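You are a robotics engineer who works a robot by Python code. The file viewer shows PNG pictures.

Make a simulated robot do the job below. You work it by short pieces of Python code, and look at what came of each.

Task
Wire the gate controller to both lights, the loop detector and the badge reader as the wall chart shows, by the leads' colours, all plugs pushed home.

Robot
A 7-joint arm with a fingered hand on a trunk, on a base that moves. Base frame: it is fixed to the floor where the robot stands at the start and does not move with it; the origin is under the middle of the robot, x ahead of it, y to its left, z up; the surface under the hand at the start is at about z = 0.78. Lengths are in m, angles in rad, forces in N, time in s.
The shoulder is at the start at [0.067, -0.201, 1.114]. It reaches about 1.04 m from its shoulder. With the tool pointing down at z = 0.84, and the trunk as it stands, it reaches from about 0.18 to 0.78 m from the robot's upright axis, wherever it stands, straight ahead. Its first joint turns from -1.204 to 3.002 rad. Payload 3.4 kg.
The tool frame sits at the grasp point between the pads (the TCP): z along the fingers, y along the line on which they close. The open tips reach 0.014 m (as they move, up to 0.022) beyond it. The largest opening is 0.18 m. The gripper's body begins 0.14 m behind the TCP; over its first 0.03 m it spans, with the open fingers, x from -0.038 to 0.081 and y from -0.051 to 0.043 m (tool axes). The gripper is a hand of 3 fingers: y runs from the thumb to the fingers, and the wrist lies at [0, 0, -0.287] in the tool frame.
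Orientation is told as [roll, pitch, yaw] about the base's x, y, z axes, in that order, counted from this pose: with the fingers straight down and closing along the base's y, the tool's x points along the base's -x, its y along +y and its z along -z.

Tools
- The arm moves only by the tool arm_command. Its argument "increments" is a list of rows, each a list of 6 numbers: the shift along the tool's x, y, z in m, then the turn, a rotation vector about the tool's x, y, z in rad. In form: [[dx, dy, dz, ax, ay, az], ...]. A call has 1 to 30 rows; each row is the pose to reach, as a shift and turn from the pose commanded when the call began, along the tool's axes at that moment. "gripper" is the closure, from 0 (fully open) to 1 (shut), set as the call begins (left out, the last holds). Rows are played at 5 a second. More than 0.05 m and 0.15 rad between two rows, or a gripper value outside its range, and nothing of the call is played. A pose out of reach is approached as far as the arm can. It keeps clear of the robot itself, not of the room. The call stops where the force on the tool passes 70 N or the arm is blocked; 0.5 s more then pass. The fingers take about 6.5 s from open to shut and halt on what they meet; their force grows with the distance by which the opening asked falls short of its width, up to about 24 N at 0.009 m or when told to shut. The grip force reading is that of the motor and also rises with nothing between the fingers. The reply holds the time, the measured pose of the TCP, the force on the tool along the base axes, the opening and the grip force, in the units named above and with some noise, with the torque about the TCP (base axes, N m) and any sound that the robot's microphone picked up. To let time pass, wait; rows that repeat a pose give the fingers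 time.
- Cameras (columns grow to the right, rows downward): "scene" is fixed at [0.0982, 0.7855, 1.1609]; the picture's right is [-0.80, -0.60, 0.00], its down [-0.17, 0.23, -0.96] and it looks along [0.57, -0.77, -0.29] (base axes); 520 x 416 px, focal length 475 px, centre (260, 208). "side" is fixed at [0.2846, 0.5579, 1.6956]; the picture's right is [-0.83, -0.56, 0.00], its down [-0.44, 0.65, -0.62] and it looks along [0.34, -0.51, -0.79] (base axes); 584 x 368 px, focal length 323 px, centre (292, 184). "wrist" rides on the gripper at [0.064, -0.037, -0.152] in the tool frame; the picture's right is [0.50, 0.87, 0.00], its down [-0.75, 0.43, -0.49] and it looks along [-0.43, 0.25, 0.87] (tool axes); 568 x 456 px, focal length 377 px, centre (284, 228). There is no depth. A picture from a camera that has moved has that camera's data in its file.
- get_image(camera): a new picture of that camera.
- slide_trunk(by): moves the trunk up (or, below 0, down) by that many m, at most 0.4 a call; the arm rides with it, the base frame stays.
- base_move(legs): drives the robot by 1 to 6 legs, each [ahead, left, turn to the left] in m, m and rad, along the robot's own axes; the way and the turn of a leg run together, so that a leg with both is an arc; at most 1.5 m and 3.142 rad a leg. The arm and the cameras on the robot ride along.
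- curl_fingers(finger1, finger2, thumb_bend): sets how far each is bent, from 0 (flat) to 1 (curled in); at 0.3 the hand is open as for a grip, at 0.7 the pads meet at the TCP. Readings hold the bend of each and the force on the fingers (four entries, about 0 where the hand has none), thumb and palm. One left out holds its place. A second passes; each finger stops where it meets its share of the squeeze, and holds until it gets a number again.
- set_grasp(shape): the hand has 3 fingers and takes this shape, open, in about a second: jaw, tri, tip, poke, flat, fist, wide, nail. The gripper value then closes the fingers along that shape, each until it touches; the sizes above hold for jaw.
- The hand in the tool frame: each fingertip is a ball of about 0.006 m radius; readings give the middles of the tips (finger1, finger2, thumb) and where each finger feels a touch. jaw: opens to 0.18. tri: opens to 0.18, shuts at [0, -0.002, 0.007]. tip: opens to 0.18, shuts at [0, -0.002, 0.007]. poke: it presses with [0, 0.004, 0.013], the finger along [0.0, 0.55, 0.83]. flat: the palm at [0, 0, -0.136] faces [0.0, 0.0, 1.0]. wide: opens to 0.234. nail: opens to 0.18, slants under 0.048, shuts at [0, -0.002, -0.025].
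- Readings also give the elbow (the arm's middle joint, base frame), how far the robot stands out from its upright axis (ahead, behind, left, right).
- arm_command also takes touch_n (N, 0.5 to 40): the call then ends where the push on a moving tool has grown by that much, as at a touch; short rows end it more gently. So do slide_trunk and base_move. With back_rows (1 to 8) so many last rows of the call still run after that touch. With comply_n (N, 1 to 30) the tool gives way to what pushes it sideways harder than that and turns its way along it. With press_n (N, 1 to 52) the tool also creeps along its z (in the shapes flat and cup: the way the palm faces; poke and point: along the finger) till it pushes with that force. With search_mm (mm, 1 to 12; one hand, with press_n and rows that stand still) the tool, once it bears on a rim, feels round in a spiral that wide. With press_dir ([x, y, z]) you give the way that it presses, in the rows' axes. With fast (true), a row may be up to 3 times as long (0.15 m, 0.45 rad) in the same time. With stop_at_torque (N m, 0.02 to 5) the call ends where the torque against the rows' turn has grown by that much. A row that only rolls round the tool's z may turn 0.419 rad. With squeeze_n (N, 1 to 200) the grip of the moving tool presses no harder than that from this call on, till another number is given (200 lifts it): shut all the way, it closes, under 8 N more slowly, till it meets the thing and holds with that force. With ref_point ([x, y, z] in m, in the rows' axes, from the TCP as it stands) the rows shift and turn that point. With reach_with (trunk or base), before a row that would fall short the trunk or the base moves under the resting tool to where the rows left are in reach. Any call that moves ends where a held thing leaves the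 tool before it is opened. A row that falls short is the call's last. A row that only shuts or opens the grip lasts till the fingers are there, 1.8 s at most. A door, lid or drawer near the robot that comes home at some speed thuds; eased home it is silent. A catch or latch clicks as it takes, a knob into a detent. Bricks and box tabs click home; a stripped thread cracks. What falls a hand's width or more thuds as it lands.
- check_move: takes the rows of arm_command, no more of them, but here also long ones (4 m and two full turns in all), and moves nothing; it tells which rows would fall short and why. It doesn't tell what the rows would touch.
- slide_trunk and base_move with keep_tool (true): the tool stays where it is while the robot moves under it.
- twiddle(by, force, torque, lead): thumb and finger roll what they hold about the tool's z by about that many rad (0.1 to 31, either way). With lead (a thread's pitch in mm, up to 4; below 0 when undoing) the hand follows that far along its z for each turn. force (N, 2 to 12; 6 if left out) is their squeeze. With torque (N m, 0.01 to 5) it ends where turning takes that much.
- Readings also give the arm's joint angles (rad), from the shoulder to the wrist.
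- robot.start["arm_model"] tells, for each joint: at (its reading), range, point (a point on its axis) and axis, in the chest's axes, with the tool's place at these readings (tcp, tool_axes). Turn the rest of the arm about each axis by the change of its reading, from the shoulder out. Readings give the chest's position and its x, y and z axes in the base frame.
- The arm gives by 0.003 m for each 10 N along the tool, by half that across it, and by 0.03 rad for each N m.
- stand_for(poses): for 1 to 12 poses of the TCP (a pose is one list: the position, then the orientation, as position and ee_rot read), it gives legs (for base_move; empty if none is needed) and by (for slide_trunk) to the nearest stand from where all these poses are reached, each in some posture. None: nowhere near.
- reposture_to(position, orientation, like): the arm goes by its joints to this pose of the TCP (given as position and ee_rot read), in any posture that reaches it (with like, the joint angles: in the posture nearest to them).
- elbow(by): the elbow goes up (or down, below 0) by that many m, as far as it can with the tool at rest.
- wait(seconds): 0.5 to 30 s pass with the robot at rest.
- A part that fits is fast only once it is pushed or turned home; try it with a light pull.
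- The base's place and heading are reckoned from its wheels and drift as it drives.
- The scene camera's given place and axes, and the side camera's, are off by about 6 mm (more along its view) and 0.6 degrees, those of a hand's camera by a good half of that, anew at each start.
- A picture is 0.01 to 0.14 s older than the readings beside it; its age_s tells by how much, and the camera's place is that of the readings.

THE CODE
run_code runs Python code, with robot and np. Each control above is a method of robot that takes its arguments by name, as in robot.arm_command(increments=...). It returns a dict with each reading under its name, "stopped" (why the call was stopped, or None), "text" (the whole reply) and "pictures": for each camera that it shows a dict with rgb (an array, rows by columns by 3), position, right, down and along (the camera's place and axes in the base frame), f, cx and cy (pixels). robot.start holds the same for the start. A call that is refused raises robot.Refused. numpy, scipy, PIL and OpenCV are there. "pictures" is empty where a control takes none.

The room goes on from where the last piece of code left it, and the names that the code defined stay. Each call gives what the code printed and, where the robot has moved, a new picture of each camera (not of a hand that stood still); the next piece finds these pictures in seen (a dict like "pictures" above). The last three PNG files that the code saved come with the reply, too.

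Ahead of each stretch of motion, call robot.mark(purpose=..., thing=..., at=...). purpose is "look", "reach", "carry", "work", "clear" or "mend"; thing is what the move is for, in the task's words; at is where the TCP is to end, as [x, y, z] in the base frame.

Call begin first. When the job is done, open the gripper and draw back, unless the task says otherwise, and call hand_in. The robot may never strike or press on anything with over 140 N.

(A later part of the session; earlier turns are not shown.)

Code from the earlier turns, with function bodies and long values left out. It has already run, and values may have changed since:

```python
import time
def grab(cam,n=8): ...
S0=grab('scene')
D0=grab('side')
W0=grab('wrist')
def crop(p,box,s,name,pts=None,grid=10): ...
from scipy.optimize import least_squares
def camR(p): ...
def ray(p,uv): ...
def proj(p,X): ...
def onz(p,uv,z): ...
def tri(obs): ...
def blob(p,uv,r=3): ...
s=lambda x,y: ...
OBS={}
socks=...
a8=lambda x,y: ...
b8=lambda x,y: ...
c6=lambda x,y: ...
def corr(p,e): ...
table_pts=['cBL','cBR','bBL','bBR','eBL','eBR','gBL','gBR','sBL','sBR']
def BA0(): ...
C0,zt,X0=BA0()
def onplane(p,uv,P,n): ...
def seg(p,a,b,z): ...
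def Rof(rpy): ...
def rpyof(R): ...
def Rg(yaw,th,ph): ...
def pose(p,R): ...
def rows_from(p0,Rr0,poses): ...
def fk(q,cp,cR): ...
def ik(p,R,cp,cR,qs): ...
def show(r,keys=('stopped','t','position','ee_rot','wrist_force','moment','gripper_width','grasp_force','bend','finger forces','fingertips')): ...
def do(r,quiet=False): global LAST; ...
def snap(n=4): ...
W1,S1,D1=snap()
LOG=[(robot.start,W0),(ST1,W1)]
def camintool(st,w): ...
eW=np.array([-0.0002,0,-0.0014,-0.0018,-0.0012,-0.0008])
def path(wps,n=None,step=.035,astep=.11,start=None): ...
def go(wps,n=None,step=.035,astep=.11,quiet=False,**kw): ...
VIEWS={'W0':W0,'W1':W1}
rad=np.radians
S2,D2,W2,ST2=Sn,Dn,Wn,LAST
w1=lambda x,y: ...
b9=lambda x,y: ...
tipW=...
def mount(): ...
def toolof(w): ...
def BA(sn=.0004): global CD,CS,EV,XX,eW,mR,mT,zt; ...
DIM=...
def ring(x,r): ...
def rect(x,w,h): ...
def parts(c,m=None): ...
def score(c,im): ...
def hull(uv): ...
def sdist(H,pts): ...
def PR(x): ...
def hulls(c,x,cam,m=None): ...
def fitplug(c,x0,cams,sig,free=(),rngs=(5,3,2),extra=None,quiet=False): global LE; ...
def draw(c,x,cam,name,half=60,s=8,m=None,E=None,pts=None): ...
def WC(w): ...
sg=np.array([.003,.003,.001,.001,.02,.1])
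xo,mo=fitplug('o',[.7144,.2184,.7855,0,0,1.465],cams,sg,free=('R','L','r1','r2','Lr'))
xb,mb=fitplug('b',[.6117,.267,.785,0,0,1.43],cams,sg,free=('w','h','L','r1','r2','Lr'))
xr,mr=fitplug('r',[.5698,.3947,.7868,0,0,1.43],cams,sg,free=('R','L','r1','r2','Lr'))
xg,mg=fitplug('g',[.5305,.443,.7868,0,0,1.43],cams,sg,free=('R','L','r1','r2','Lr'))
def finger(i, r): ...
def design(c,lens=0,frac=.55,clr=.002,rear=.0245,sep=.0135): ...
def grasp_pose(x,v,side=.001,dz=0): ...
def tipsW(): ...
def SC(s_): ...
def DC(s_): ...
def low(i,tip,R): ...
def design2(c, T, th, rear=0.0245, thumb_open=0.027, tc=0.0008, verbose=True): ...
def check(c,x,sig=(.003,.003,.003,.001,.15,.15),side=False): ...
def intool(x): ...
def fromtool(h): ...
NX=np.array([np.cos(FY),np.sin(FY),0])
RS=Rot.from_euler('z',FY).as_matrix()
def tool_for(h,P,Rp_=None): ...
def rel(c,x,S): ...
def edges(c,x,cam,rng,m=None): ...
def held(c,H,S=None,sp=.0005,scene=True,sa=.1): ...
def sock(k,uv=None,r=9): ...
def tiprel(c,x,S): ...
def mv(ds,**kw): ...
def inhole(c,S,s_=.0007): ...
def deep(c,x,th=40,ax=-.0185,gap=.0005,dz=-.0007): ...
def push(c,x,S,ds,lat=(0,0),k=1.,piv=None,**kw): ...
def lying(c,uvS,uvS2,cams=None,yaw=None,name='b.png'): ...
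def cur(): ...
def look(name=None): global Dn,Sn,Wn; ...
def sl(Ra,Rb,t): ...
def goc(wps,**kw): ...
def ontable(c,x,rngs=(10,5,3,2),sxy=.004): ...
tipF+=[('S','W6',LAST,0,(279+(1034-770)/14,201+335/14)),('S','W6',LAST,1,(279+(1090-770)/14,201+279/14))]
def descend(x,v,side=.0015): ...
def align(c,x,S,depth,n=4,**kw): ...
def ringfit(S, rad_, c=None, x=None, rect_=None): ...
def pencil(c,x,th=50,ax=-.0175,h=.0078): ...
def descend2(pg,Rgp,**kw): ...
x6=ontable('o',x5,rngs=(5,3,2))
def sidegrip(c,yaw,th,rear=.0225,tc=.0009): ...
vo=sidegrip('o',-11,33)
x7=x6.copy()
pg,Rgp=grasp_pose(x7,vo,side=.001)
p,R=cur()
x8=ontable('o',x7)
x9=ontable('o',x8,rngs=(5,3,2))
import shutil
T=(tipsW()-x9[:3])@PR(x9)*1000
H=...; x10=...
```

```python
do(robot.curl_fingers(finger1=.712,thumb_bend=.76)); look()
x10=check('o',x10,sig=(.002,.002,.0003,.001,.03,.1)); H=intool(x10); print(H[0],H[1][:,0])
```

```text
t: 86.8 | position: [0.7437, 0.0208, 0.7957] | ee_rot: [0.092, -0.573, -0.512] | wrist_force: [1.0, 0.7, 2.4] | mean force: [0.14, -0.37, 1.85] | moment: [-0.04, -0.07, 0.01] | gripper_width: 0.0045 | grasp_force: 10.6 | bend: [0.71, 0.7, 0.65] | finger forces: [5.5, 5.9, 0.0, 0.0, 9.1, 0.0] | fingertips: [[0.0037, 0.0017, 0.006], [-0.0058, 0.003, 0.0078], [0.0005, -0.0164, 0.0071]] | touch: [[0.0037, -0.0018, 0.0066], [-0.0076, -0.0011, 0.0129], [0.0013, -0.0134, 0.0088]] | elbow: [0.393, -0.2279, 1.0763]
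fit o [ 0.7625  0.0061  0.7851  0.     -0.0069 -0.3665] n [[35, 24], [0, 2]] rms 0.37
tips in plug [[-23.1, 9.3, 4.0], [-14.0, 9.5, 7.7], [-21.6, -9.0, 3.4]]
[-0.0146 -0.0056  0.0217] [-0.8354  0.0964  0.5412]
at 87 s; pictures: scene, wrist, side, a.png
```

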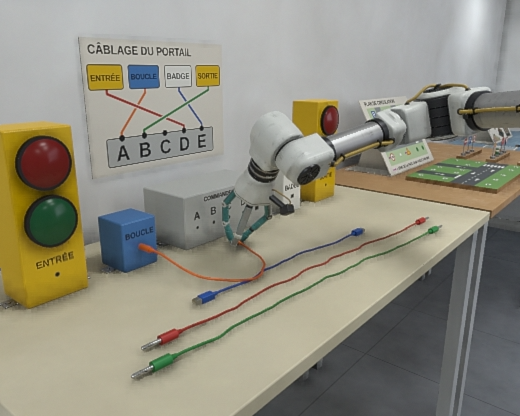

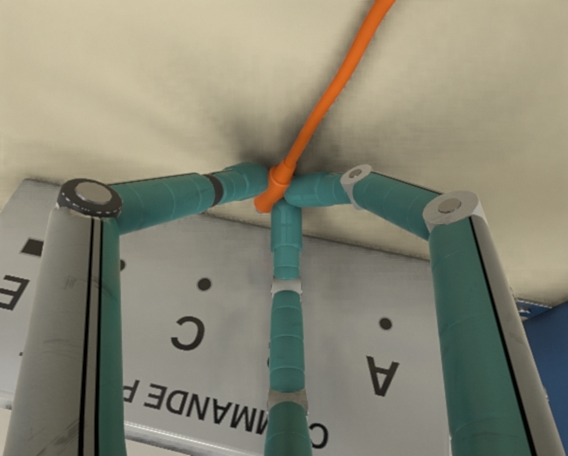

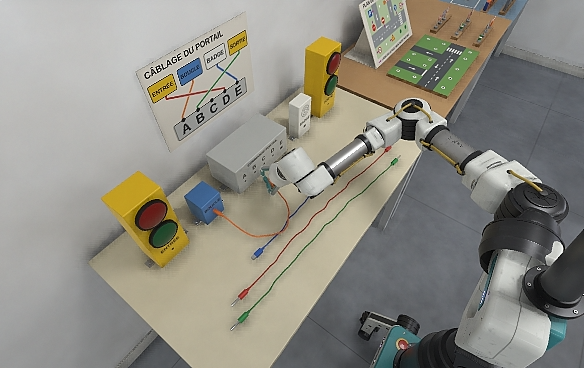

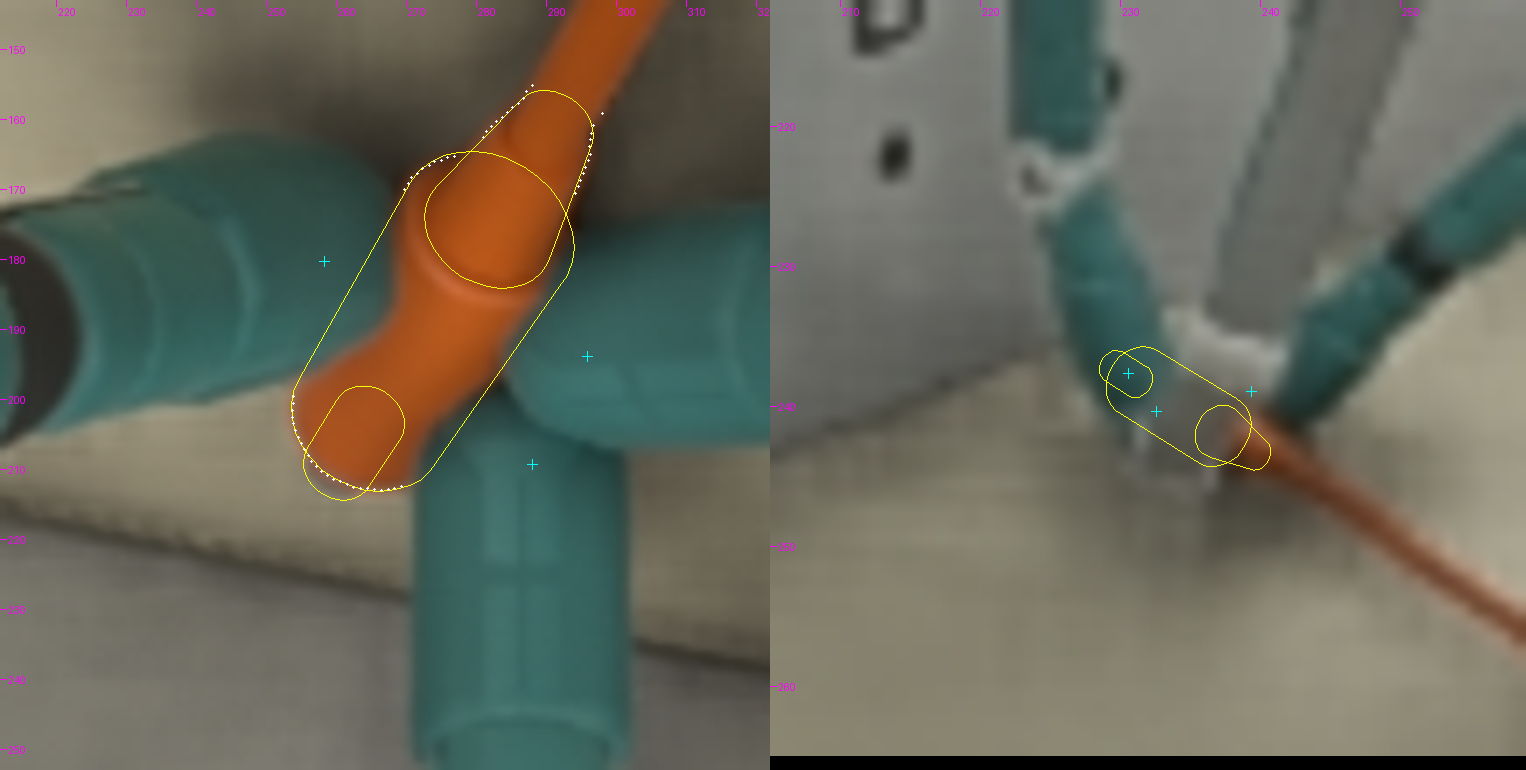

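```python
pt,Rt=tool_for(H,XX['A']-NX*.019); p,R=cur()
robot.mark(purpose='carry',thing='orange plug to A',at=list(map(float,pt)))
goc([(p+[0,0.002,.015],sl(R,Rt,.1)),(pt-NX*.006+[0,-.008,0],sl(R,Rt,.95)),(pt,Rt)],n=10); look('W10')
SA,uv=sock('A'); OBS['A']['W10']=uv
x4=held('o',H,SA); print('tips in plug',((tipsW()-x4[:3])@PR(x4)*1000).round(1).tolist())
```

```text
t: 89.4 | position: [0.754, 0.0869, 0.8318] | ee_rot: [0.091, -0.564, -0.202] | wrist_force: [0.4, -0.7, -0.6] | moment: [0.02, 0.01, 0.03] | gripper_width: 0.004 | grasp_force: 10.0 | bend: [0.71, 0.7, 0.65] | finger forces: [6.2, 5.1, 0.1, 0.1, 8.9, 0.0] | fingertips: [[0.0042, 0.0008, 0.0062], [-0.0061, 0.001, 0.0081], [0.0004, -0.0181, 0.0074]] | touch: [[0.0026, -0.0023, 0.0073], [-0.0056, -0.0016, 0.0129], [0.0012, -0.0136, 0.008]] | elbow: [0.4006, -0.2139, 1.0917] | joints allow a turn about the tool's z of: [4.189, -3.316]
A pred [254.6798 223.1264] seen [254.6168 224.0666] [0.7965 0.0787 0.8241] d [-0.    0.11  0.58]
fit o [ 0.7764  0.0775  0.8199  0.0008  0.0564 -0.0729] n [[34, 22], [0, 0]] rms 0.42
in tool [-0.014  -0.0071  0.0229] [-0.8069  0.0754  0.5859]
tip rel socket mm [-11.06  -2.43  -4.69] front [-20.04  -2.26  -4.18] roll,pitch,yaw err deg [ 0.   3.2 -1.1]
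tips in plug [[-23.8, 9.5, 3.6], [-14.4, 8.6, 8.1], [-21.5, -9.7, 3.3]]
at 89 s; pictures: scene, wrist, side, a.png
```

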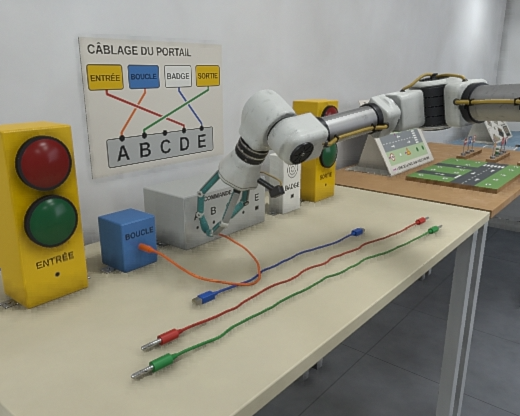

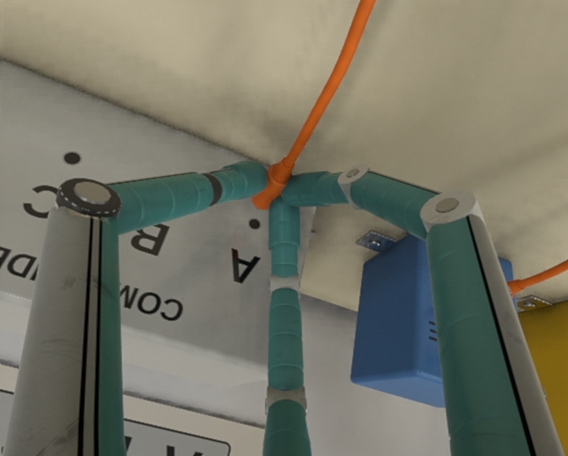

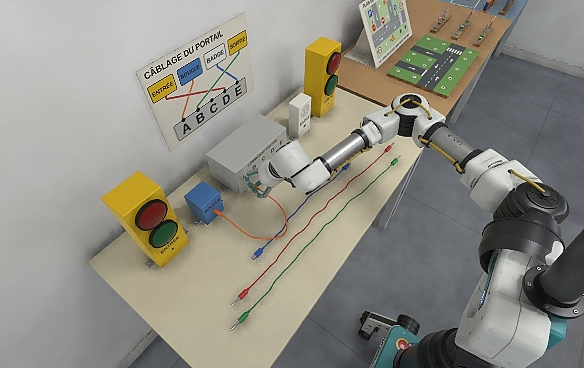

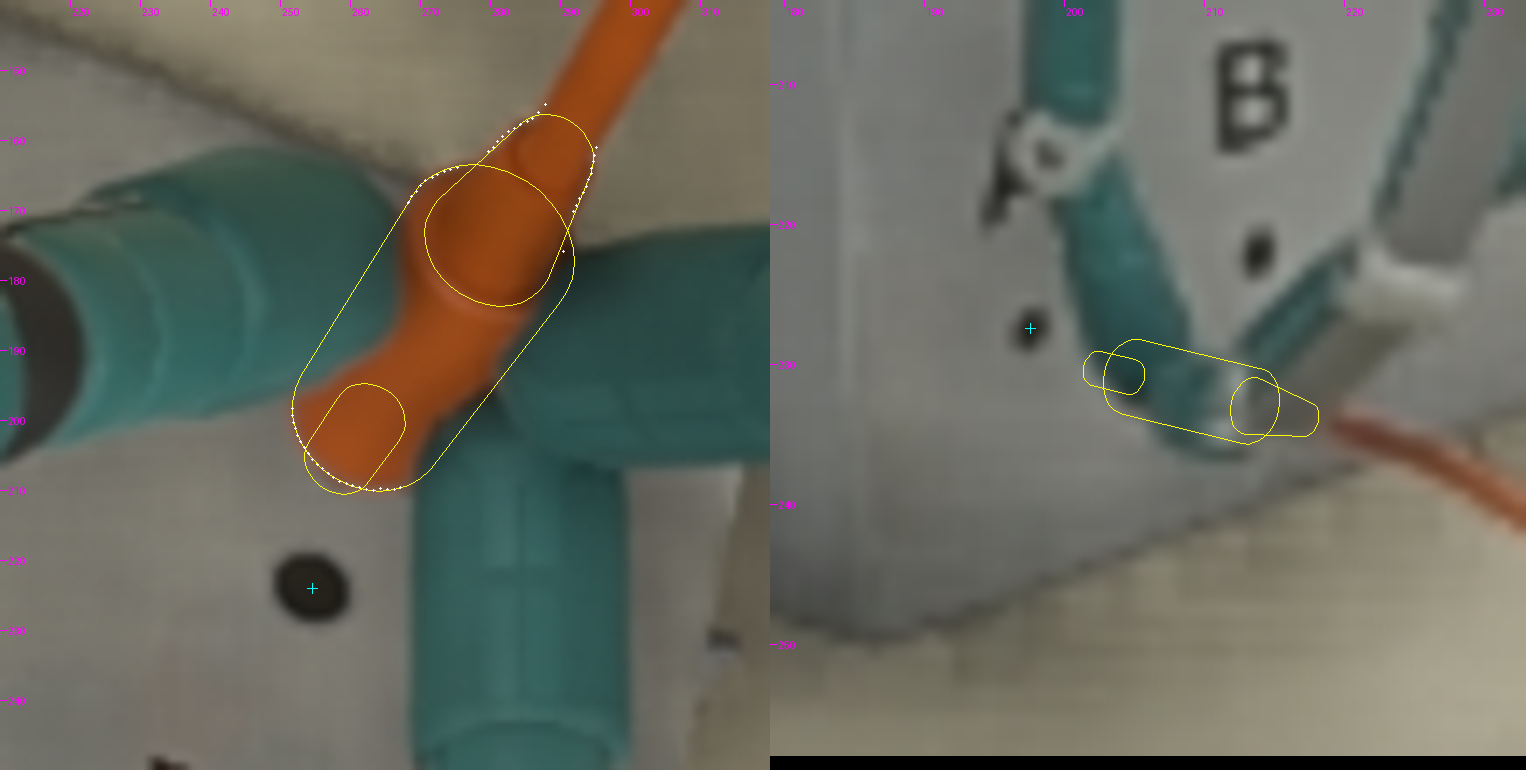

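```python
H=intool(x4)
align('o',x4,SA,-.003); look()
x5=held('o',H,SA); SA=ringfit(SA,.0027,'o',x5); x5=held('o',H,SA)
for k in 'BC': print(k,(sock(k,r=11)[0]))
```

```text
t: 90.7 | position: [0.7619, 0.0885, 0.8352] | ee_rot: [0.099, -0.62, -0.185] | wrist_force: [-0.8, 0.1, 0.5] | moment: [0.01, 0.02, -0.02] | gripper_width: 0.004 | grasp_force: 9.8 | bend: [0.71, 0.7, 0.65] | finger forces: [6.3, 5.1, 0.1, 0.0, 9.0, 0.0] | fingertips: [[0.0042, 0.0008, 0.0062], [-0.0061, 0.001, 0.0081], [0.0004, -0.0181, 0.0074]] | touch: [[0.0034, -0.0024, 0.007], [-0.0052, -0.0014, 0.0114], [0.001, -0.0146, 0.0082]] | elbow: [0.3978, -0.2205, 1.0867] | joints allow a turn about the tool's z of: [4.363, -3.316]
fit o [ 0.7856  0.0794  0.8247 -0.0016 -0.0147 -0.0569] n [[29, 23], [0, 0]] rms 0.3
in tool [-0.014  -0.0071  0.0228] [-0.8154  0.0716  0.5745]
tip rel socket mm [-1.94  0.16  0.78] front [-10.94   0.19   0.65] roll,pitch,yaw err deg [-0.1 -0.8 -0.2]
ring n 20 rms 0.1672937814354462 mean -0.06384210007714927 [0.7965 0.0784 0.8255]
fit o [ 0.7856  0.0794  0.8247 -0.0016 -0.0147 -0.0569] n [[29, 23], [0, 0]] rms 0.3
in tool [-0.014  -0.0071  0.0228] [-0.8154  0.0716  0.5745]
tip rel socket mm [-1.94  0.39 -0.65] front [-10.94   0.42  -0.78] roll,pitch,yaw err deg [-0.1 -0.8 -0.2]
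B pred [166.8076 171.4719] seen [167.4093 176.7097] [0.7938 0.0301 0.8263] d [0.   1.3  2.71]
B [0.7938 0.0301 0.8263]
C pred [ 65.4659 132.6102] seen [ 68.6149 136.6202] [ 0.7912 -0.019   0.825 ] d [-0.    2.12  1.44]
C [ 0.7912 -0.019   0.825 ]
at 91 s; pictures: scene, wrist, side, a.png
```

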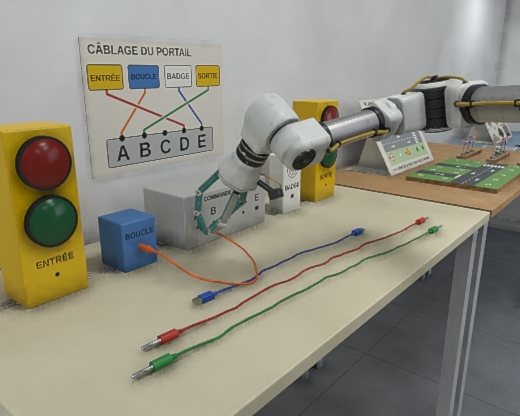

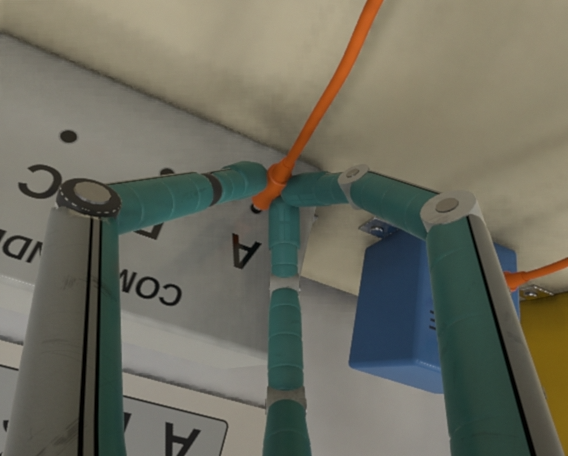

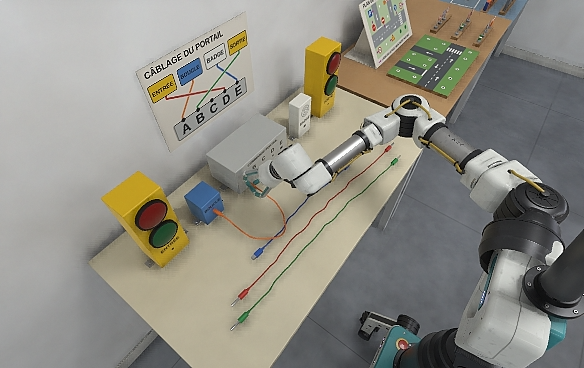

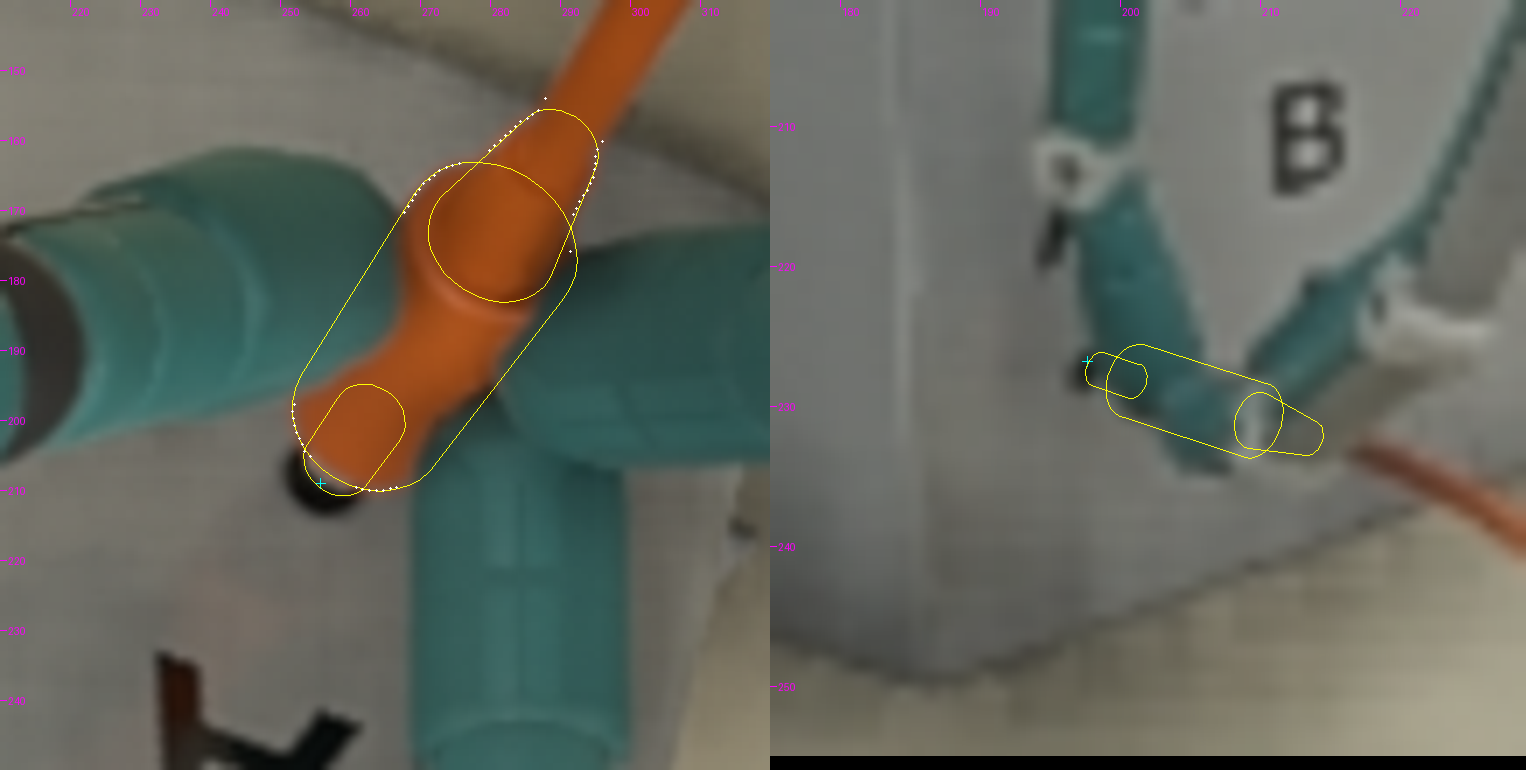

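```python
VIEWS['W11']=Wn
OBS['A']['W11']=proj(WC(Wn),SA); OBS['C']['W11']=blob(Wn,(68.6,136.6),12)
OBS['C']['W7']=blob(VIEWS['W7'],(64,145),12); OBS['C']['W10']=blob(VIEWS['W10'],(72,158),12)
OBS['A']['W9']=blob(VIEWS['W9'],(390.5,302),11); OBS['C']['W9']=blob(VIEWS['W9'],(216.5,263),11); OBS['D']['W9']=blob(VIEWS['W9'],(133,244.5),9)
def BA(sn=.0006,sf=.004):
    global CS,CD,eW,zt,XX,EV,FS
    names=list(OBS); vs=sorted({c for o in OBS.values() for c in o if c not in('S','D')})
    Xi=np.array([X0[k] for k in names]); nv=len(vs)
    camT=dict(W0);camT['position']=mT;camT['right'],camT['down'],camT['along']=mR.T
    def un(x):
        C={'S':corr(S0,x[:6]),'D':corr(D0,x[6:12])}
        for i,v in enumerate(vs): C[v]=corr(VIEWS[v],x[12:18]+x[20+6*i:26+6*i]); C[v]['f']*=1+x[19]
        return C,x[18],dict(zip(names,x[20+6*nv:].reshape(-1,3)))
    idx={c:[k for k in names if c in OBS[k]] for c in ['S','D']+vs}
    def f(x):
        C,zt,X=un(x); r=[x[19]/sf]
        for i,k in enumerate([1,1,.6]): r+=list(x[6*i:6*i+3]/(np.array([.004,.004,.008])*k))+list(x[6*i+3:6*i+6]/(.007*k))
        for i,v in enumerate(vs):
            k=8 if v=='W0' else 1; r+=list(x[20+6*i:23+6*i]/(sn*k))+list(x[23+6*i:26+6*i]/(.0012*k))
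        for c,ks in idx.items():
            r+=list(((proj(C[c],np.array([X[k] for k in ks]))-np.array([OBS[k][c] for k in ks]))/np.array([[.2 if k in socks else .8] for k in ks])).ravel())
        ct=corr(camT,x[12:18]); ct['f']*=1+x[19]
        for t_,uv,sg in tipW: r+=list((proj(ct,t_)-uv)/(sg*2.5))
        for c,v,st,i,uv in tipF:
            p,R=toolof(VIEWS[v]); r+=list((proj(C[c],p+R@st['fingertips'][i])-uv)/1.)
        r+=[(X[k][2]-zt)/.0003 for k in table_pts]+[(zt-.78)/.002]
        r+=[(X[k][2]-X['A'][2])/.0003 for k in socks]
        return np.array(r)
    o=least_squares(f,np.r_[np.zeros(18),.78,0,np.zeros(6*nv),Xi.ravel()],loss='soft_l1',f_scale=2,x_scale=.001,max_nfev=12)
    C,zt,XX=un(o.x);CS,CD,eW=C['S'],C['D'],o.x[12:18]; FS=o.x[19]
    print('cost',o.cost,len(o.fun),'\n',o.x[:18].reshape(3,6),zt,FS); EV=dict(zip(vs,o.x[20:20+6*nv].reshape(-1,6)))
    for v in vs: print(v,(EV[v]*1000).round(1),end='; ')
    print(); print({k:XX[k].round(4).tolist() for k in socks})
eWold=eW.copy(); t=time.time(); BA(sf=.02); BA(sf=1e-5); print(time.time()-t)
```

```text
cost 224.7651446005671 379 
 [[-0.0015 -0.0006  0.0002  0.001  -0.0019 -0.0003]
 [ 0.0005  0.0031 -0.0001 -0.0035  0.0006 -0.0002]
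 [-0.0021 -0.0002 -0.0022 -0.0007 -0.0003 -0.0005]] 0.7803778702444386 -0.0005806699564315005
W0 [ 0.9  1.9 -0.2 -1.1  0.5 -0.3]; W1 [-0.2 -0.1 -0.1  0.1 -0.2 -0.1]; W10 [-0.4  0.  -0.3 -0.  -0.1 -0. ]; W11 [-0.1 -1.  -0.6  0.2 -0.1  0. ]; W2 [-0.1  0.5 -0.3 -0.1  0.  -0. ]; W4 [-0.2 -0.1 -0.   0.  -0.   0. ]; W6 [-0.4 -0.1  0.1 -0.1 -0.1 -0. ]; W7 [-0.8 -0.3 -0.2  0.1 -0.2 -0. ]; W8 [-0.6 -1.1 -0.5  0.2 -0.2 -0.1]; W9 [ 0.4 -0.2 -0.   0.1  0.1 -0. ]; 
{'ENT': [0.8143, 0.3977, 0.8236], 'BOU': [0.8046, 0.228, 0.8235], 'A': [0.7966, 0.0781, 0.8235], 'B': [0.7935, 0.0286, 0.8235], 'C': [0.7911, -0.0206, 0.8233], 'D': [0.7887, -0.0701, 0.8231], 'E': [0.7853, -0.1208, 0.8234], 'BAD': [0.7785, -0.2712, 0.8237], 'SOR': [0.7721, -0.4465, 0.8229]}
cost 105.38117008077407 379 
 [[-0.0014 -0.0004  0.0009  0.0014 -0.0022 -0.0011]
 [ 0.0006  0.0049 -0.0005 -0.0056  0.0007 -0.0002]
 [-0.0022 -0.0001 -0.0028 -0.0008 -0.0005 -0.0008]] 0.7804387967988546 1.5095211915738134e-09
W0 [ 0.9  2.   0.3 -1.1  0.5 -0.2]; W1 [-0.1 -0.1 -0.1  0.1 -0.1 -0.2]; W10 [-0.3  0.  -0.3 -0.  -0.1  0. ]; W11 [ 0.3 -0.9 -1.1  0.3 -0.  -0.1]; W2 [ 0.1  0.5 -0.4 -0.2  0.1 -0.1]; W4 [-0.1  0.  -0.  -0.  -0.  -0. ]; W6 [-0.3 -0.1  0.1 -0.2 -0.1 -0.1]; W7 [-0.9 -0.3  0.1  0.1 -0.2  0.1]; W8 [-0.9 -1.1 -0.7  0.3 -0.3 -0.1]; W9 [ 0.3 -0.3  0.2  0.1  0.1 -0. ]; 
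{'ENT': [0.8144, 0.3979, 0.8238], 'BOU': [0.8048, 0.228, 0.8237], 'A': [0.7966, 0.0782, 0.8236], 'B': [0.7937, 0.0285, 0.8236], 'C': [0.7913, -0.0209, 0.8233], 'D': [0.7888, -0.0704, 0.8232], 'E': [0.7854, -0.1207, 0.8236], 'BAD': [0.7787, -0.2712, 0.8239], 'SOR': [0.7717, -0.4464, 0.8226]}
5.411750316619873
at 91 s; pictures: none, as the robot has not moved
```

```python
_ls=least_squares
def least_squares(f,x0,**kw):
    if kw.get('max_nfev')==12: kw['max_nfev']=80
    return _ls(f,x0,**kw)
t=time.time(); BA(sf=.02); BA(sf=1e-5); print(time.time()-t)
for k in socks:
    print(k,{c:(proj(CS if c=='S' else CD if c=='D' else corr(VIEWS[c],eW+EV[c]),XX[k])-uv).round(1).tolist() for c,uv in OBS[k].items()})
```

```text
cost 32.86885530703486 379 
 [[-0.0022  0.0025  0.0051  0.0054 -0.0029 -0.003 ]
 [ 0.0008  0.0016 -0.0056 -0.0076  0.0004 -0.0009]
 [-0.0021  0.0005 -0.0045 -0.0017 -0.0012 -0.0046]] 0.7816412382246559 0.0017708567075893724
W0 [-0.4  1.6  1.1 -2.   2.   1.4]; W1 [-0.1 -0.3  0.2  0.7 -0.2  0.5]; W10 [-0.   0.5 -0.1 -0.4 -0.   0.1]; W11 [ 0.5 -0.3 -0.7  0.5  0.2 -0.7]; W2 [-0.2  0.3 -0.2 -0.3 -0.1 -0.1]; W4 [-0.1  0.3 -0.  -0.3 -0.1 -0. ]; W6 [-0.  -0.1  0.1 -0.5  0.2 -0.6]; W7 [-0.6  0.1  0.3 -0.2 -0.4  0.2]; W8 [-0.2 -0.6 -0.3  0.4 -0.3 -0.1]; W9 [ 0.2  0.2  0.3 -0.1  0.2  0.4]; 
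{'ENT': [0.8146, 0.3982, 0.8246], 'BOU': [0.8055, 0.2284, 0.8246], 'A': [0.7974, 0.0787, 0.8247], 'B': [0.7948, 0.0288, 0.8247], 'C': [0.7922, -0.0209, 0.8247], 'D': [0.7896, -0.0706, 0.8247], 'E': [0.7868, -0.1204, 0.8247], 'BAD': [0.7802, -0.2716, 0.8248], 'SOR': [0.7722, -0.4437, 0.8245]}
cost 32.96568987346048 379 
 [[-0.0021  0.0027  0.0048  0.0055 -0.0029 -0.003 ]
 [ 0.0008  0.0016 -0.0061 -0.0076  0.0004 -0.0011]
 [-0.0021  0.0006 -0.0041 -0.0014 -0.001  -0.0047]] 0.7816150365023007 1.0937432190483847e-08
W0 [-0.4  1.8  1.3 -1.7  1.9  1.3]; W1 [-0.1 -0.3  0.3  0.7 -0.1  0.4]; W10 [-0.   0.5 -0.1 -0.4 -0.1  0.1]; W11 [ 0.5 -0.3 -0.7  0.5  0.2 -0.7]; W2 [-0.2  0.3 -0.2 -0.3 -0.2 -0.1]; W4 [-0.   0.3 -0.  -0.3 -0.  -0. ]; W6 [-0.  -0.1  0.1 -0.5  0.2 -0.6]; W7 [-0.6  0.1  0.3 -0.2 -0.4  0.2]; W8 [-0.2 -0.6 -0.3  0.4 -0.3 -0.1]; W9 [ 0.2  0.2  0.3 -0.1  0.2  0.4]; 
{'ENT': [0.8145, 0.3984, 0.8246], 'BOU': [0.8055, 0.2285, 0.8246], 'A': [0.7975, 0.0787, 0.8247], 'B': [0.7949, 0.0288, 0.8247], 'C': [0.7923, -0.0209, 0.8246], 'D': [0.7897, -0.0707, 0.8247], 'E': [0.7869, -0.1205, 0.8247], 'BAD': [0.7803, -0.2718, 0.8248], 'SOR': [0.7724, -0.4441, 0.8245]}
9.189517736434937
ENT {'S': [-0.0, -0.0], 'D': [0.1, 0.0], 'W0': [-0.0, 0.0]}
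BOU {'S': [0.1, 0.0], 'D': [-0.1, -0.1], 'W0': [0.1, -0.0], 'W1': [0.0, -0.0], 'W2': [-0.0, -0.0], 'W4': [-0.0, 0.0]}
A {'S': [0.0, 0.0], 'D': [0.0, -0.1], 'W0': [-0.0, 0.0], 'W1': [0.0, -0.0], 'W7': [-0.1, 0.0], 'W8': [0.0, -0.0], 'W10': [0.0, 0.0], 'W11': [0.1, -0.1], 'W9': [-0.1, 0.1]}
B {'S': [0.0, 0.0], 'D': [-0.0, -0.0], 'W0': [-0.1, -0.0], 'W1': [0.0, -0.0], 'W8': [0.0, 0.0]}
C {'S': [0.1, 0.0], 'D': [-0.2, 0.0], 'W0': [0.0, -0.0], 'W8': [-0.0, -0.0], 'W11': [-0.1, 0.1], 'W7': [0.0, -0.0], 'W10': [-0.0, -0.0], 'W9': [0.1, -0.0]}
D {'S': [-0.0, 0.0], 'D': [-0.1, -0.0], 'W0': [0.0, 0.1], 'W8': [-0.0, -0.0], 'W9': [-0.0, -0.0]}
E {'S': [0.0, 0.1], 'D': [-0.0, -0.1], 'W0': [0.0, -0.0]}
BAD {'S': [-0.2, -0.1], 'D': [-0.1, -0.2], 'W6': [-0.1, -0.1]}
SOR {'S': [0.0, -0.1], 'D': [0.9, 0.5], 'W6': [0.1, 0.1]}
at 91 s; pictures: none, as the robot has not moved
```

```python
ZT=.7803; X0.update(XX)
st,wg=LOG[-3]; wg=dict(wg); pg_,Rg_=toolof(wg); pg_=(pg_+np.array(st['position']))/2; wg['position']=pg_+Rg_@mT
for sz in (.0002,.003):
    xg_,_=fitplug('o',np.r_[x10[:2],ZT+.0059,x10[3:]],[WC(wg)],np.array([.003,.003,sz,.001,.02,.1]),rngs=(4,3,2))
    print(Rg_.T@(xg_[:3]-pg_),((pg_+np.array(st['fingertips'])@Rg_.T-xg_[:3])@PR(xg_)*1000).round(1).tolist())
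    if sz<.001: Hg=(Rg_.T@(xg_[:3]-pg_),Rg_.T@PR(xg_))
cams=[corr(W2,eW+EV['W2']),corr(W1,eW+EV['W1']),CS]
for c,x in [('o',xo),('b',xb),('r',xr),('g',xg)]:
    y,_=fitplug(c,x+[0,0,.001,0,0,0],cams,sg,free=('R','L') if c!='b' else ('w','h','L')); x[:]=y
SA=ringfit(XX['A']+[0,0,.0005],.0027,'o',x5); x5=held('o',(Hg[0]+[0,-.001,.001],H[1]),SA)
```

```text
fit o [ 0.7612  0.0061  0.7862  0.     -0.0104 -0.3657] n [[36, 23]] rms 0.33
[-0.0143 -0.006   0.0202] [[-21.9, 9.7, 3.0], [-12.9, 9.9, 6.6], [-20.4, -8.6, 2.4]]
fit o [ 0.7616  0.006   0.786   0.     -0.0119 -0.367 ] n [[37, 24]] rms 0.35
[-0.0144 -0.006   0.0206] [[-22.3, 9.7, 3.3], [-13.2, 9.8, 6.9], [-20.8, -8.7, 2.7]]
fit o [ 0.7156  0.2182  0.7858  0.     -0.0046  1.4577  0.0059  0.0269] n [[119, 33], [42, 13], [23, 7]] rms 0.35
fit b [ 0.6125  0.2673  0.7857 -0.     -0.006   1.4387  0.0069  0.0054  0.0262] n [[103, 25], [52, 13], [30, 7]] rms 0.31
fit r [ 0.57    0.3932  0.7872 -0.     -0.0019  1.4253  0.007   0.0249] n [[62, 11], [46, 10], [40, 11]] rms 0.32
fit g [0.5305 0.4416 0.7872 0.     0.0034 1.418  0.007  0.0255] n [[56, 9], [47, 9], [48, 12]] rms 0.33
ring n 22 rms 0.18993733556686193 mean -0.09574792724037266 [0.7975 0.0783 0.8254]
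fit o [ 0.7846  0.0791  0.8256 -0.0016 -0.0171 -0.0557] n [[28, 22], [0, 0]] rms 0.33
in tool [-0.0137 -0.0075  0.0215] [-0.8166  0.073   0.5726]
tip rel socket mm [-3.91  0.12  0.37] front [-12.91   0.14   0.22] roll,pitch,yaw err deg [-0.1 -1.  -0.1]
at 91 s; pictures: a.png
```

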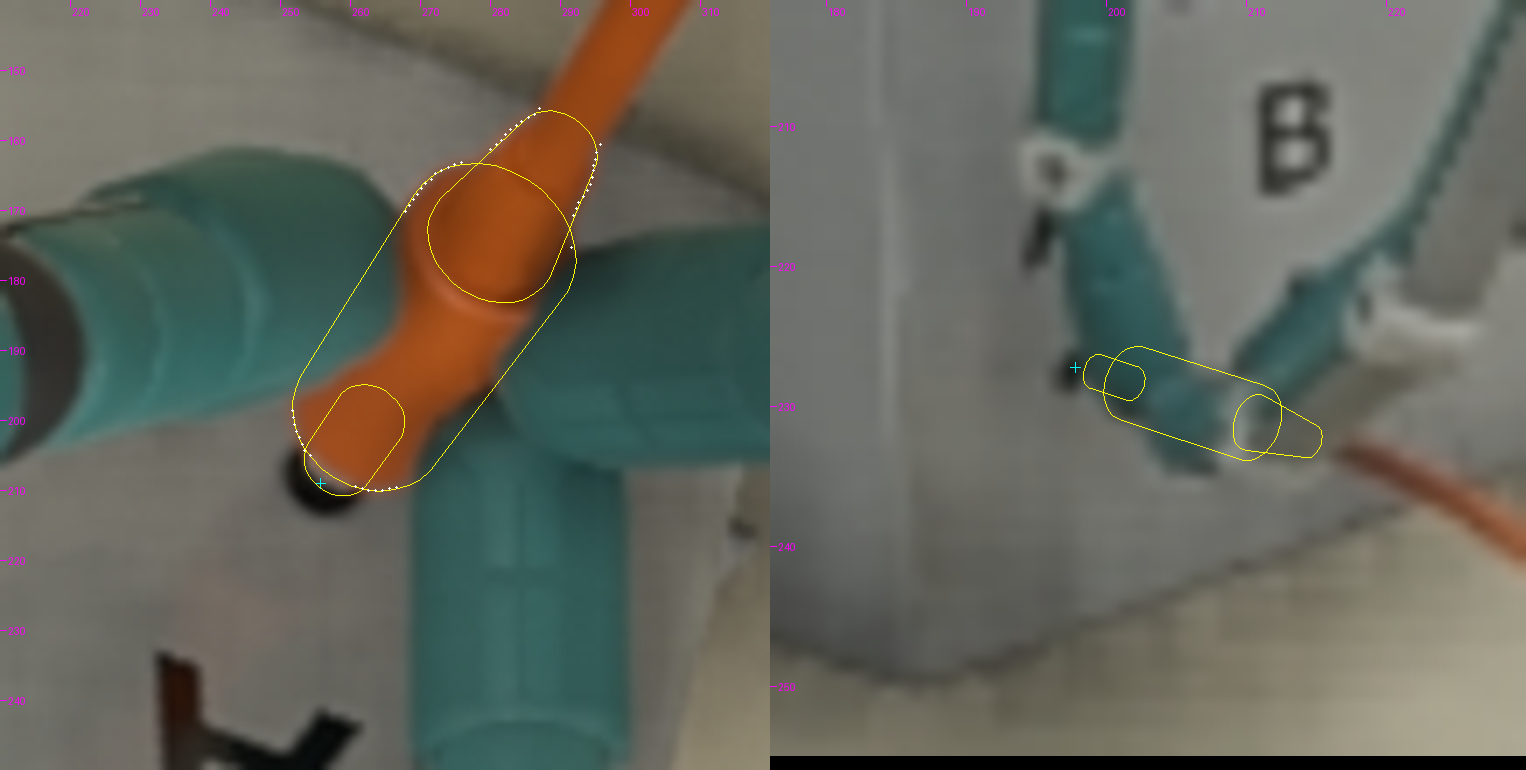

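```python
H=intool(x5)
robot.mark(purpose='work',thing='orange plug into A',at=list(map(float,cur()[0]+NX*.013)))
mv([[a,0,-.6] for a in (1.2,2.4,3.4,4.2,5,5.7,6.4)],touch_n=2.5); look()
x6=held('o',H,SA)
```

```text
t: 92.6 | position: [0.7666, 0.0893, 0.8368] | ee_rot: [0.101, -0.622, -0.186] | wrist_force: [-2.1, -0.3, 0.8] | moment: [0.01, 0.02, -0.01] | gripper_width: 0.004 | grasp_force: 5.4 | bend: [0.7, 0.69, 0.66] | finger forces: [5.6, 0.0, 0.1, 0.0, 5.4, 0.0] | fingertips: [[0.0022, 0.006, 0.0066], [-0.007, 0.0044, 0.0077], [-0.0003, -0.013, 0.0052]] | touch: [[0.003, 0.0013, 0.0083], -, [0.0006, -0.0104, 0.0078]] | elbow: [0.399, -0.2154, 1.0879] | joints allow a turn about the tool's z of: [4.363, -3.316]
moved mm [4.37 0.37 0.81] rot deg [ 0.07 -0.14 -0.04]
fit o [ 0.789   0.0813  0.8256 -0.0003  0.0236  0.0422] n [[18, 0], [0, 0]] rms 0.22
in tool [-0.0128 -0.0055  0.0222] [-0.7771  0.1671  0.6068]
tip rel socket mm [ 0.29  3.44 -0.05] front [-8.66  2.58  0.16] roll,pitch,yaw err deg [-0.   1.4  5.5]
at 93 s; pictures: scene, wrist, side, a.png
```

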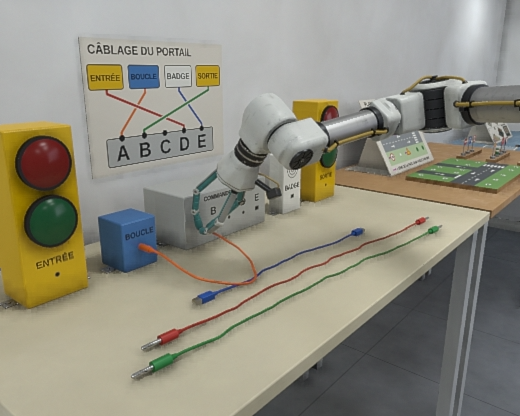

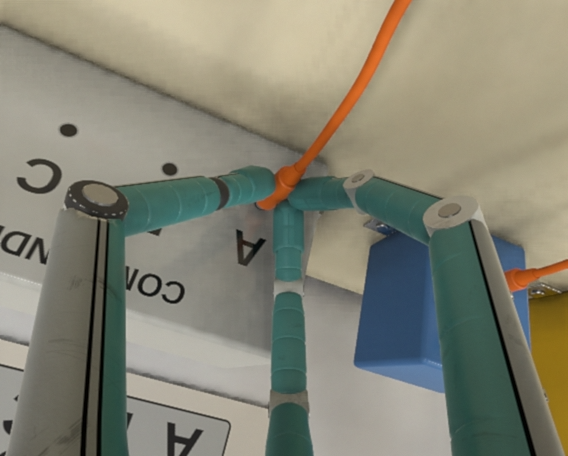

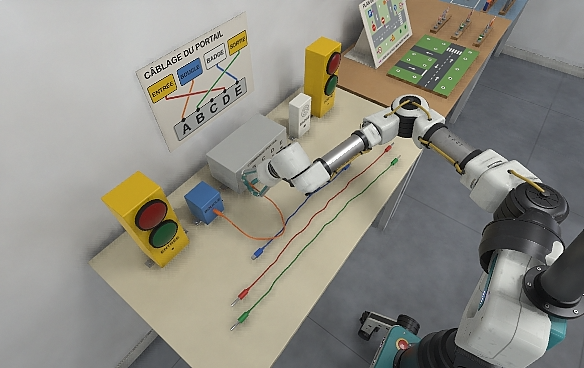

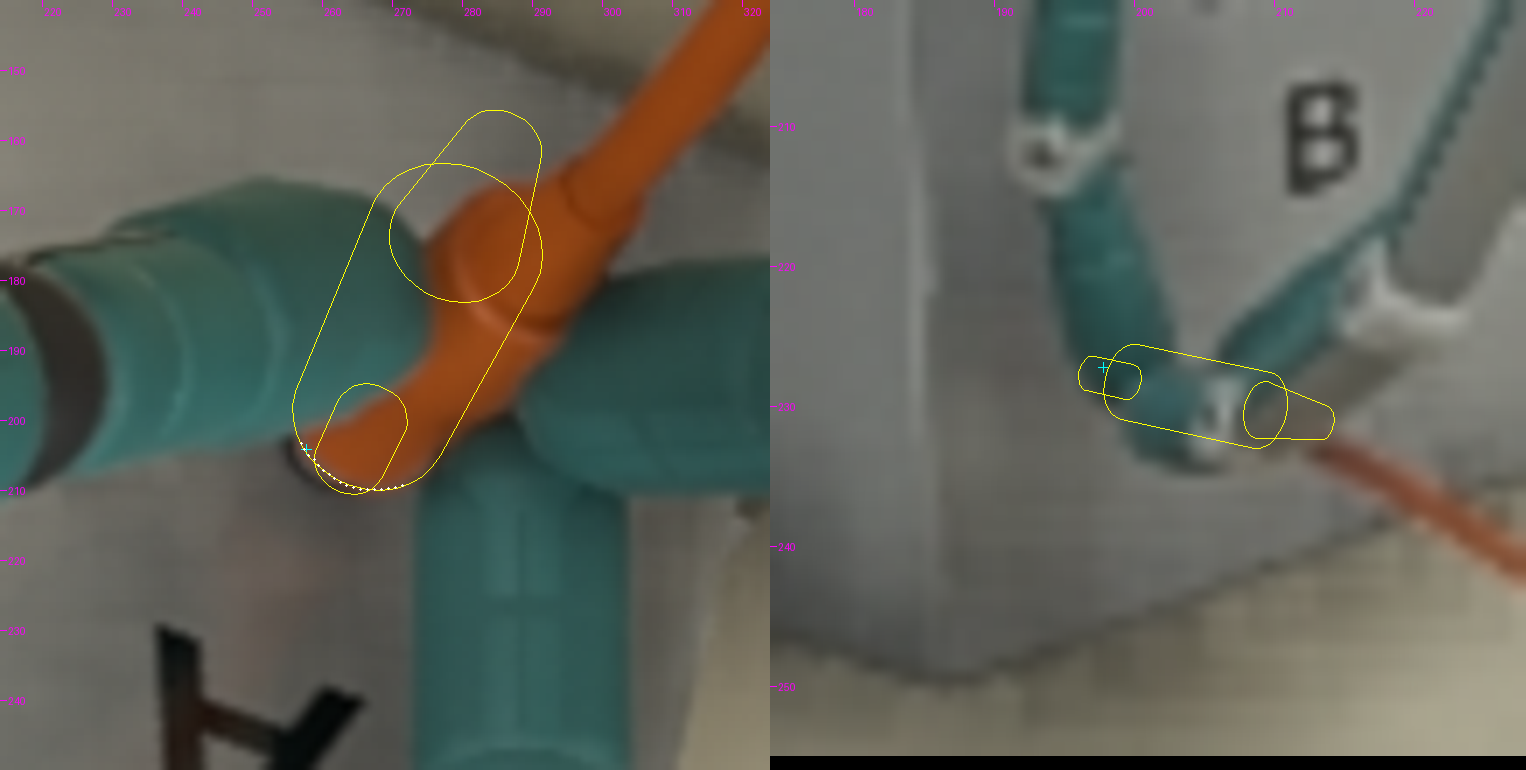

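```python
x0=fromtool(H); x0[:3]+=RS@[0,.002,.0003]; x0[5]-=.08
x6=held('o',intool(x0),SA,sp=.001)
SA2=ringfit(SA,.0027,'o',x6); rel('o',x6,SA2)
for k in 'BC': sock(k,r=11)
print('tips in plug',((tipsW()-x6[:3])@PR(x6)*1000).round(1).tolist())
crop(Wn,(235,150,315,230),12,'b.png')
```

```text
fit o [ 0.789   0.081   0.8257 -0.0003 -0.0045 -0.1614] n [[34, 24], [0, 0]] rms 0.35
in tool [-0.013  -0.0058  0.0221] [-0.8146 -0.0327  0.5791]
tip rel socket mm [0.33 1.33 0.3 ] front [-8.62  2.29  0.26] roll,pitch,yaw err deg [-0.  -0.3 -6.2]
ring: too few
tip rel socket mm [0.33 0.74 0.6 ] front [-8.62  1.71  0.56] roll,pitch,yaw err deg [-0.  -0.3 -6.2]
B pred [168.2112 168.3976] seen [170.2774 171.6541] [0.795  0.0304 0.826 ] d [0.   1.56 1.33]
C pred [ 67.1122 129.1872] seen [ 68.496  130.3375] [ 0.7923 -0.0201  0.8249] d [0.   0.79 0.31]
tips in plug [[-21.7, 10.8, 4.7], [-13.5, 9.1, 9.0], [-19.9, -8.3, 5.8]]
at 93 s; pictures: a.png, b.png
```

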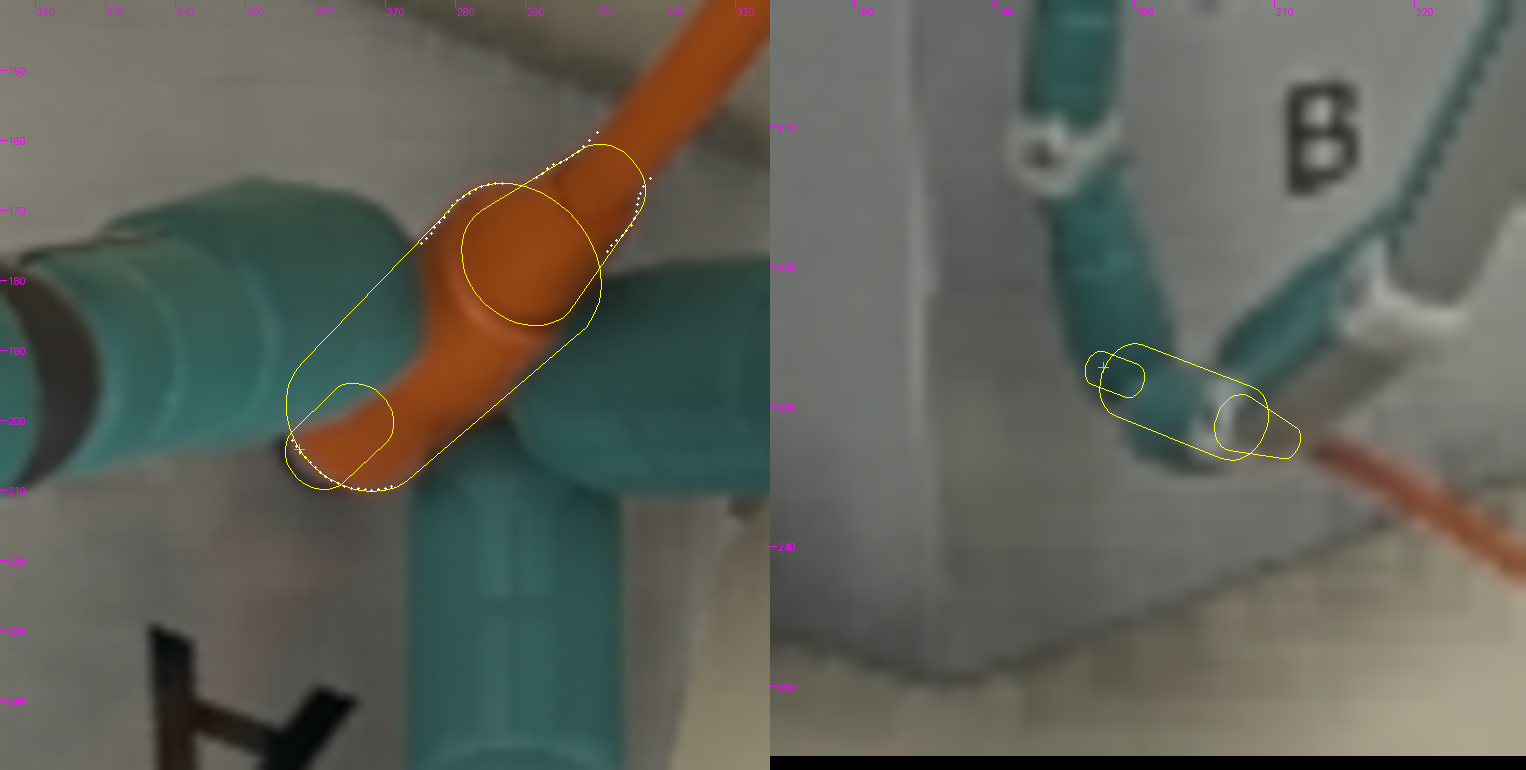

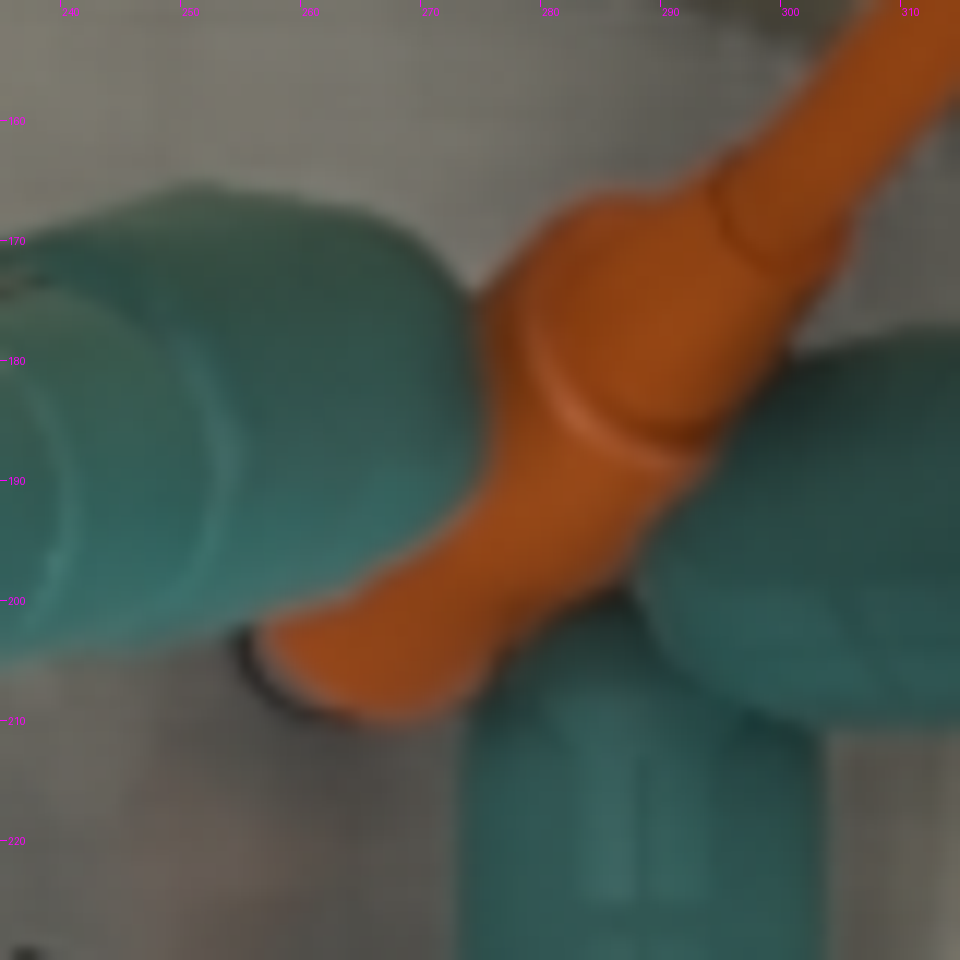

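```python
H=intool(x6)
push('o',x6,SA,[0,.5,1,1.5,2,2.5,3,3,3],lat=(0,.4),piv=.009); look()
x7=held('o',H,SA,sp=.001)
for k in 'BC': sock(k,r=11)
print('tips in plug',((tipsW()-x7[:3])@PR(x7)*1000).round(1).tolist())
```

```text
t: 94.6 | position: [0.7683, 0.0852, 0.8364] | ee_rot: [0.093, -0.614, -0.076] | wrist_force: [-4.2, -0.4, 0.5] | mean force: [-4.0, -0.39, 0.39] | moment: [0.0, 0.04, -0.03] | gripper_width: 0.0028 | grasp_force: 5.6 | bend: [0.71, 0.69, 0.66] | finger forces: [5.7, 0.0, 0.1, 0.0, 5.3, 0.0] | fingertips: [[0.0033, 0.0034, 0.0065], [-0.007, 0.0044, 0.0077], [-0.0002, -0.0138, 0.0077]] | touch: [[0.0026, -0.0003, 0.0077], -, [0.001, -0.0104, 0.0082]] | elbow: [0.3934, -0.2297, 1.0913] | joints allow a turn about the tool's z of: [4.363, -3.316]
moved mm [ 1.97 -4.15  0.42] first row [-0.59 -3.46  0.54]
fit o [ 0.7911  0.0792  0.8255 -0.0056 -0.0468 -0.0207] n [[39, 26], [0, 0]] rms 0.34
in tool [-0.0125 -0.0059  0.0223] [-0.842   0.0039  0.5395]
tip rel socket mm [2.56 0.86 0.53] front [-6.42  0.56  0.11] roll,pitch,yaw err deg [-0.3 -2.7  1.9]
B pred [172.2696 160.9275] seen [172.91   162.9895] [0.795  0.0295 0.8256] d [0.   0.67 0.92]
C pred [ 66.7417 112.5873] seen [ 67.2572 114.8808] [ 0.7923 -0.0202  0.8256] d [-0.    0.67  0.98]
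tips in plug [[-21.8, 8.9, 5.5], [-12.5, 9.5, 10.1], [-18.3, -8.3, 5.0]]
at 95 s; pictures: scene, wrist, side, a.png
```

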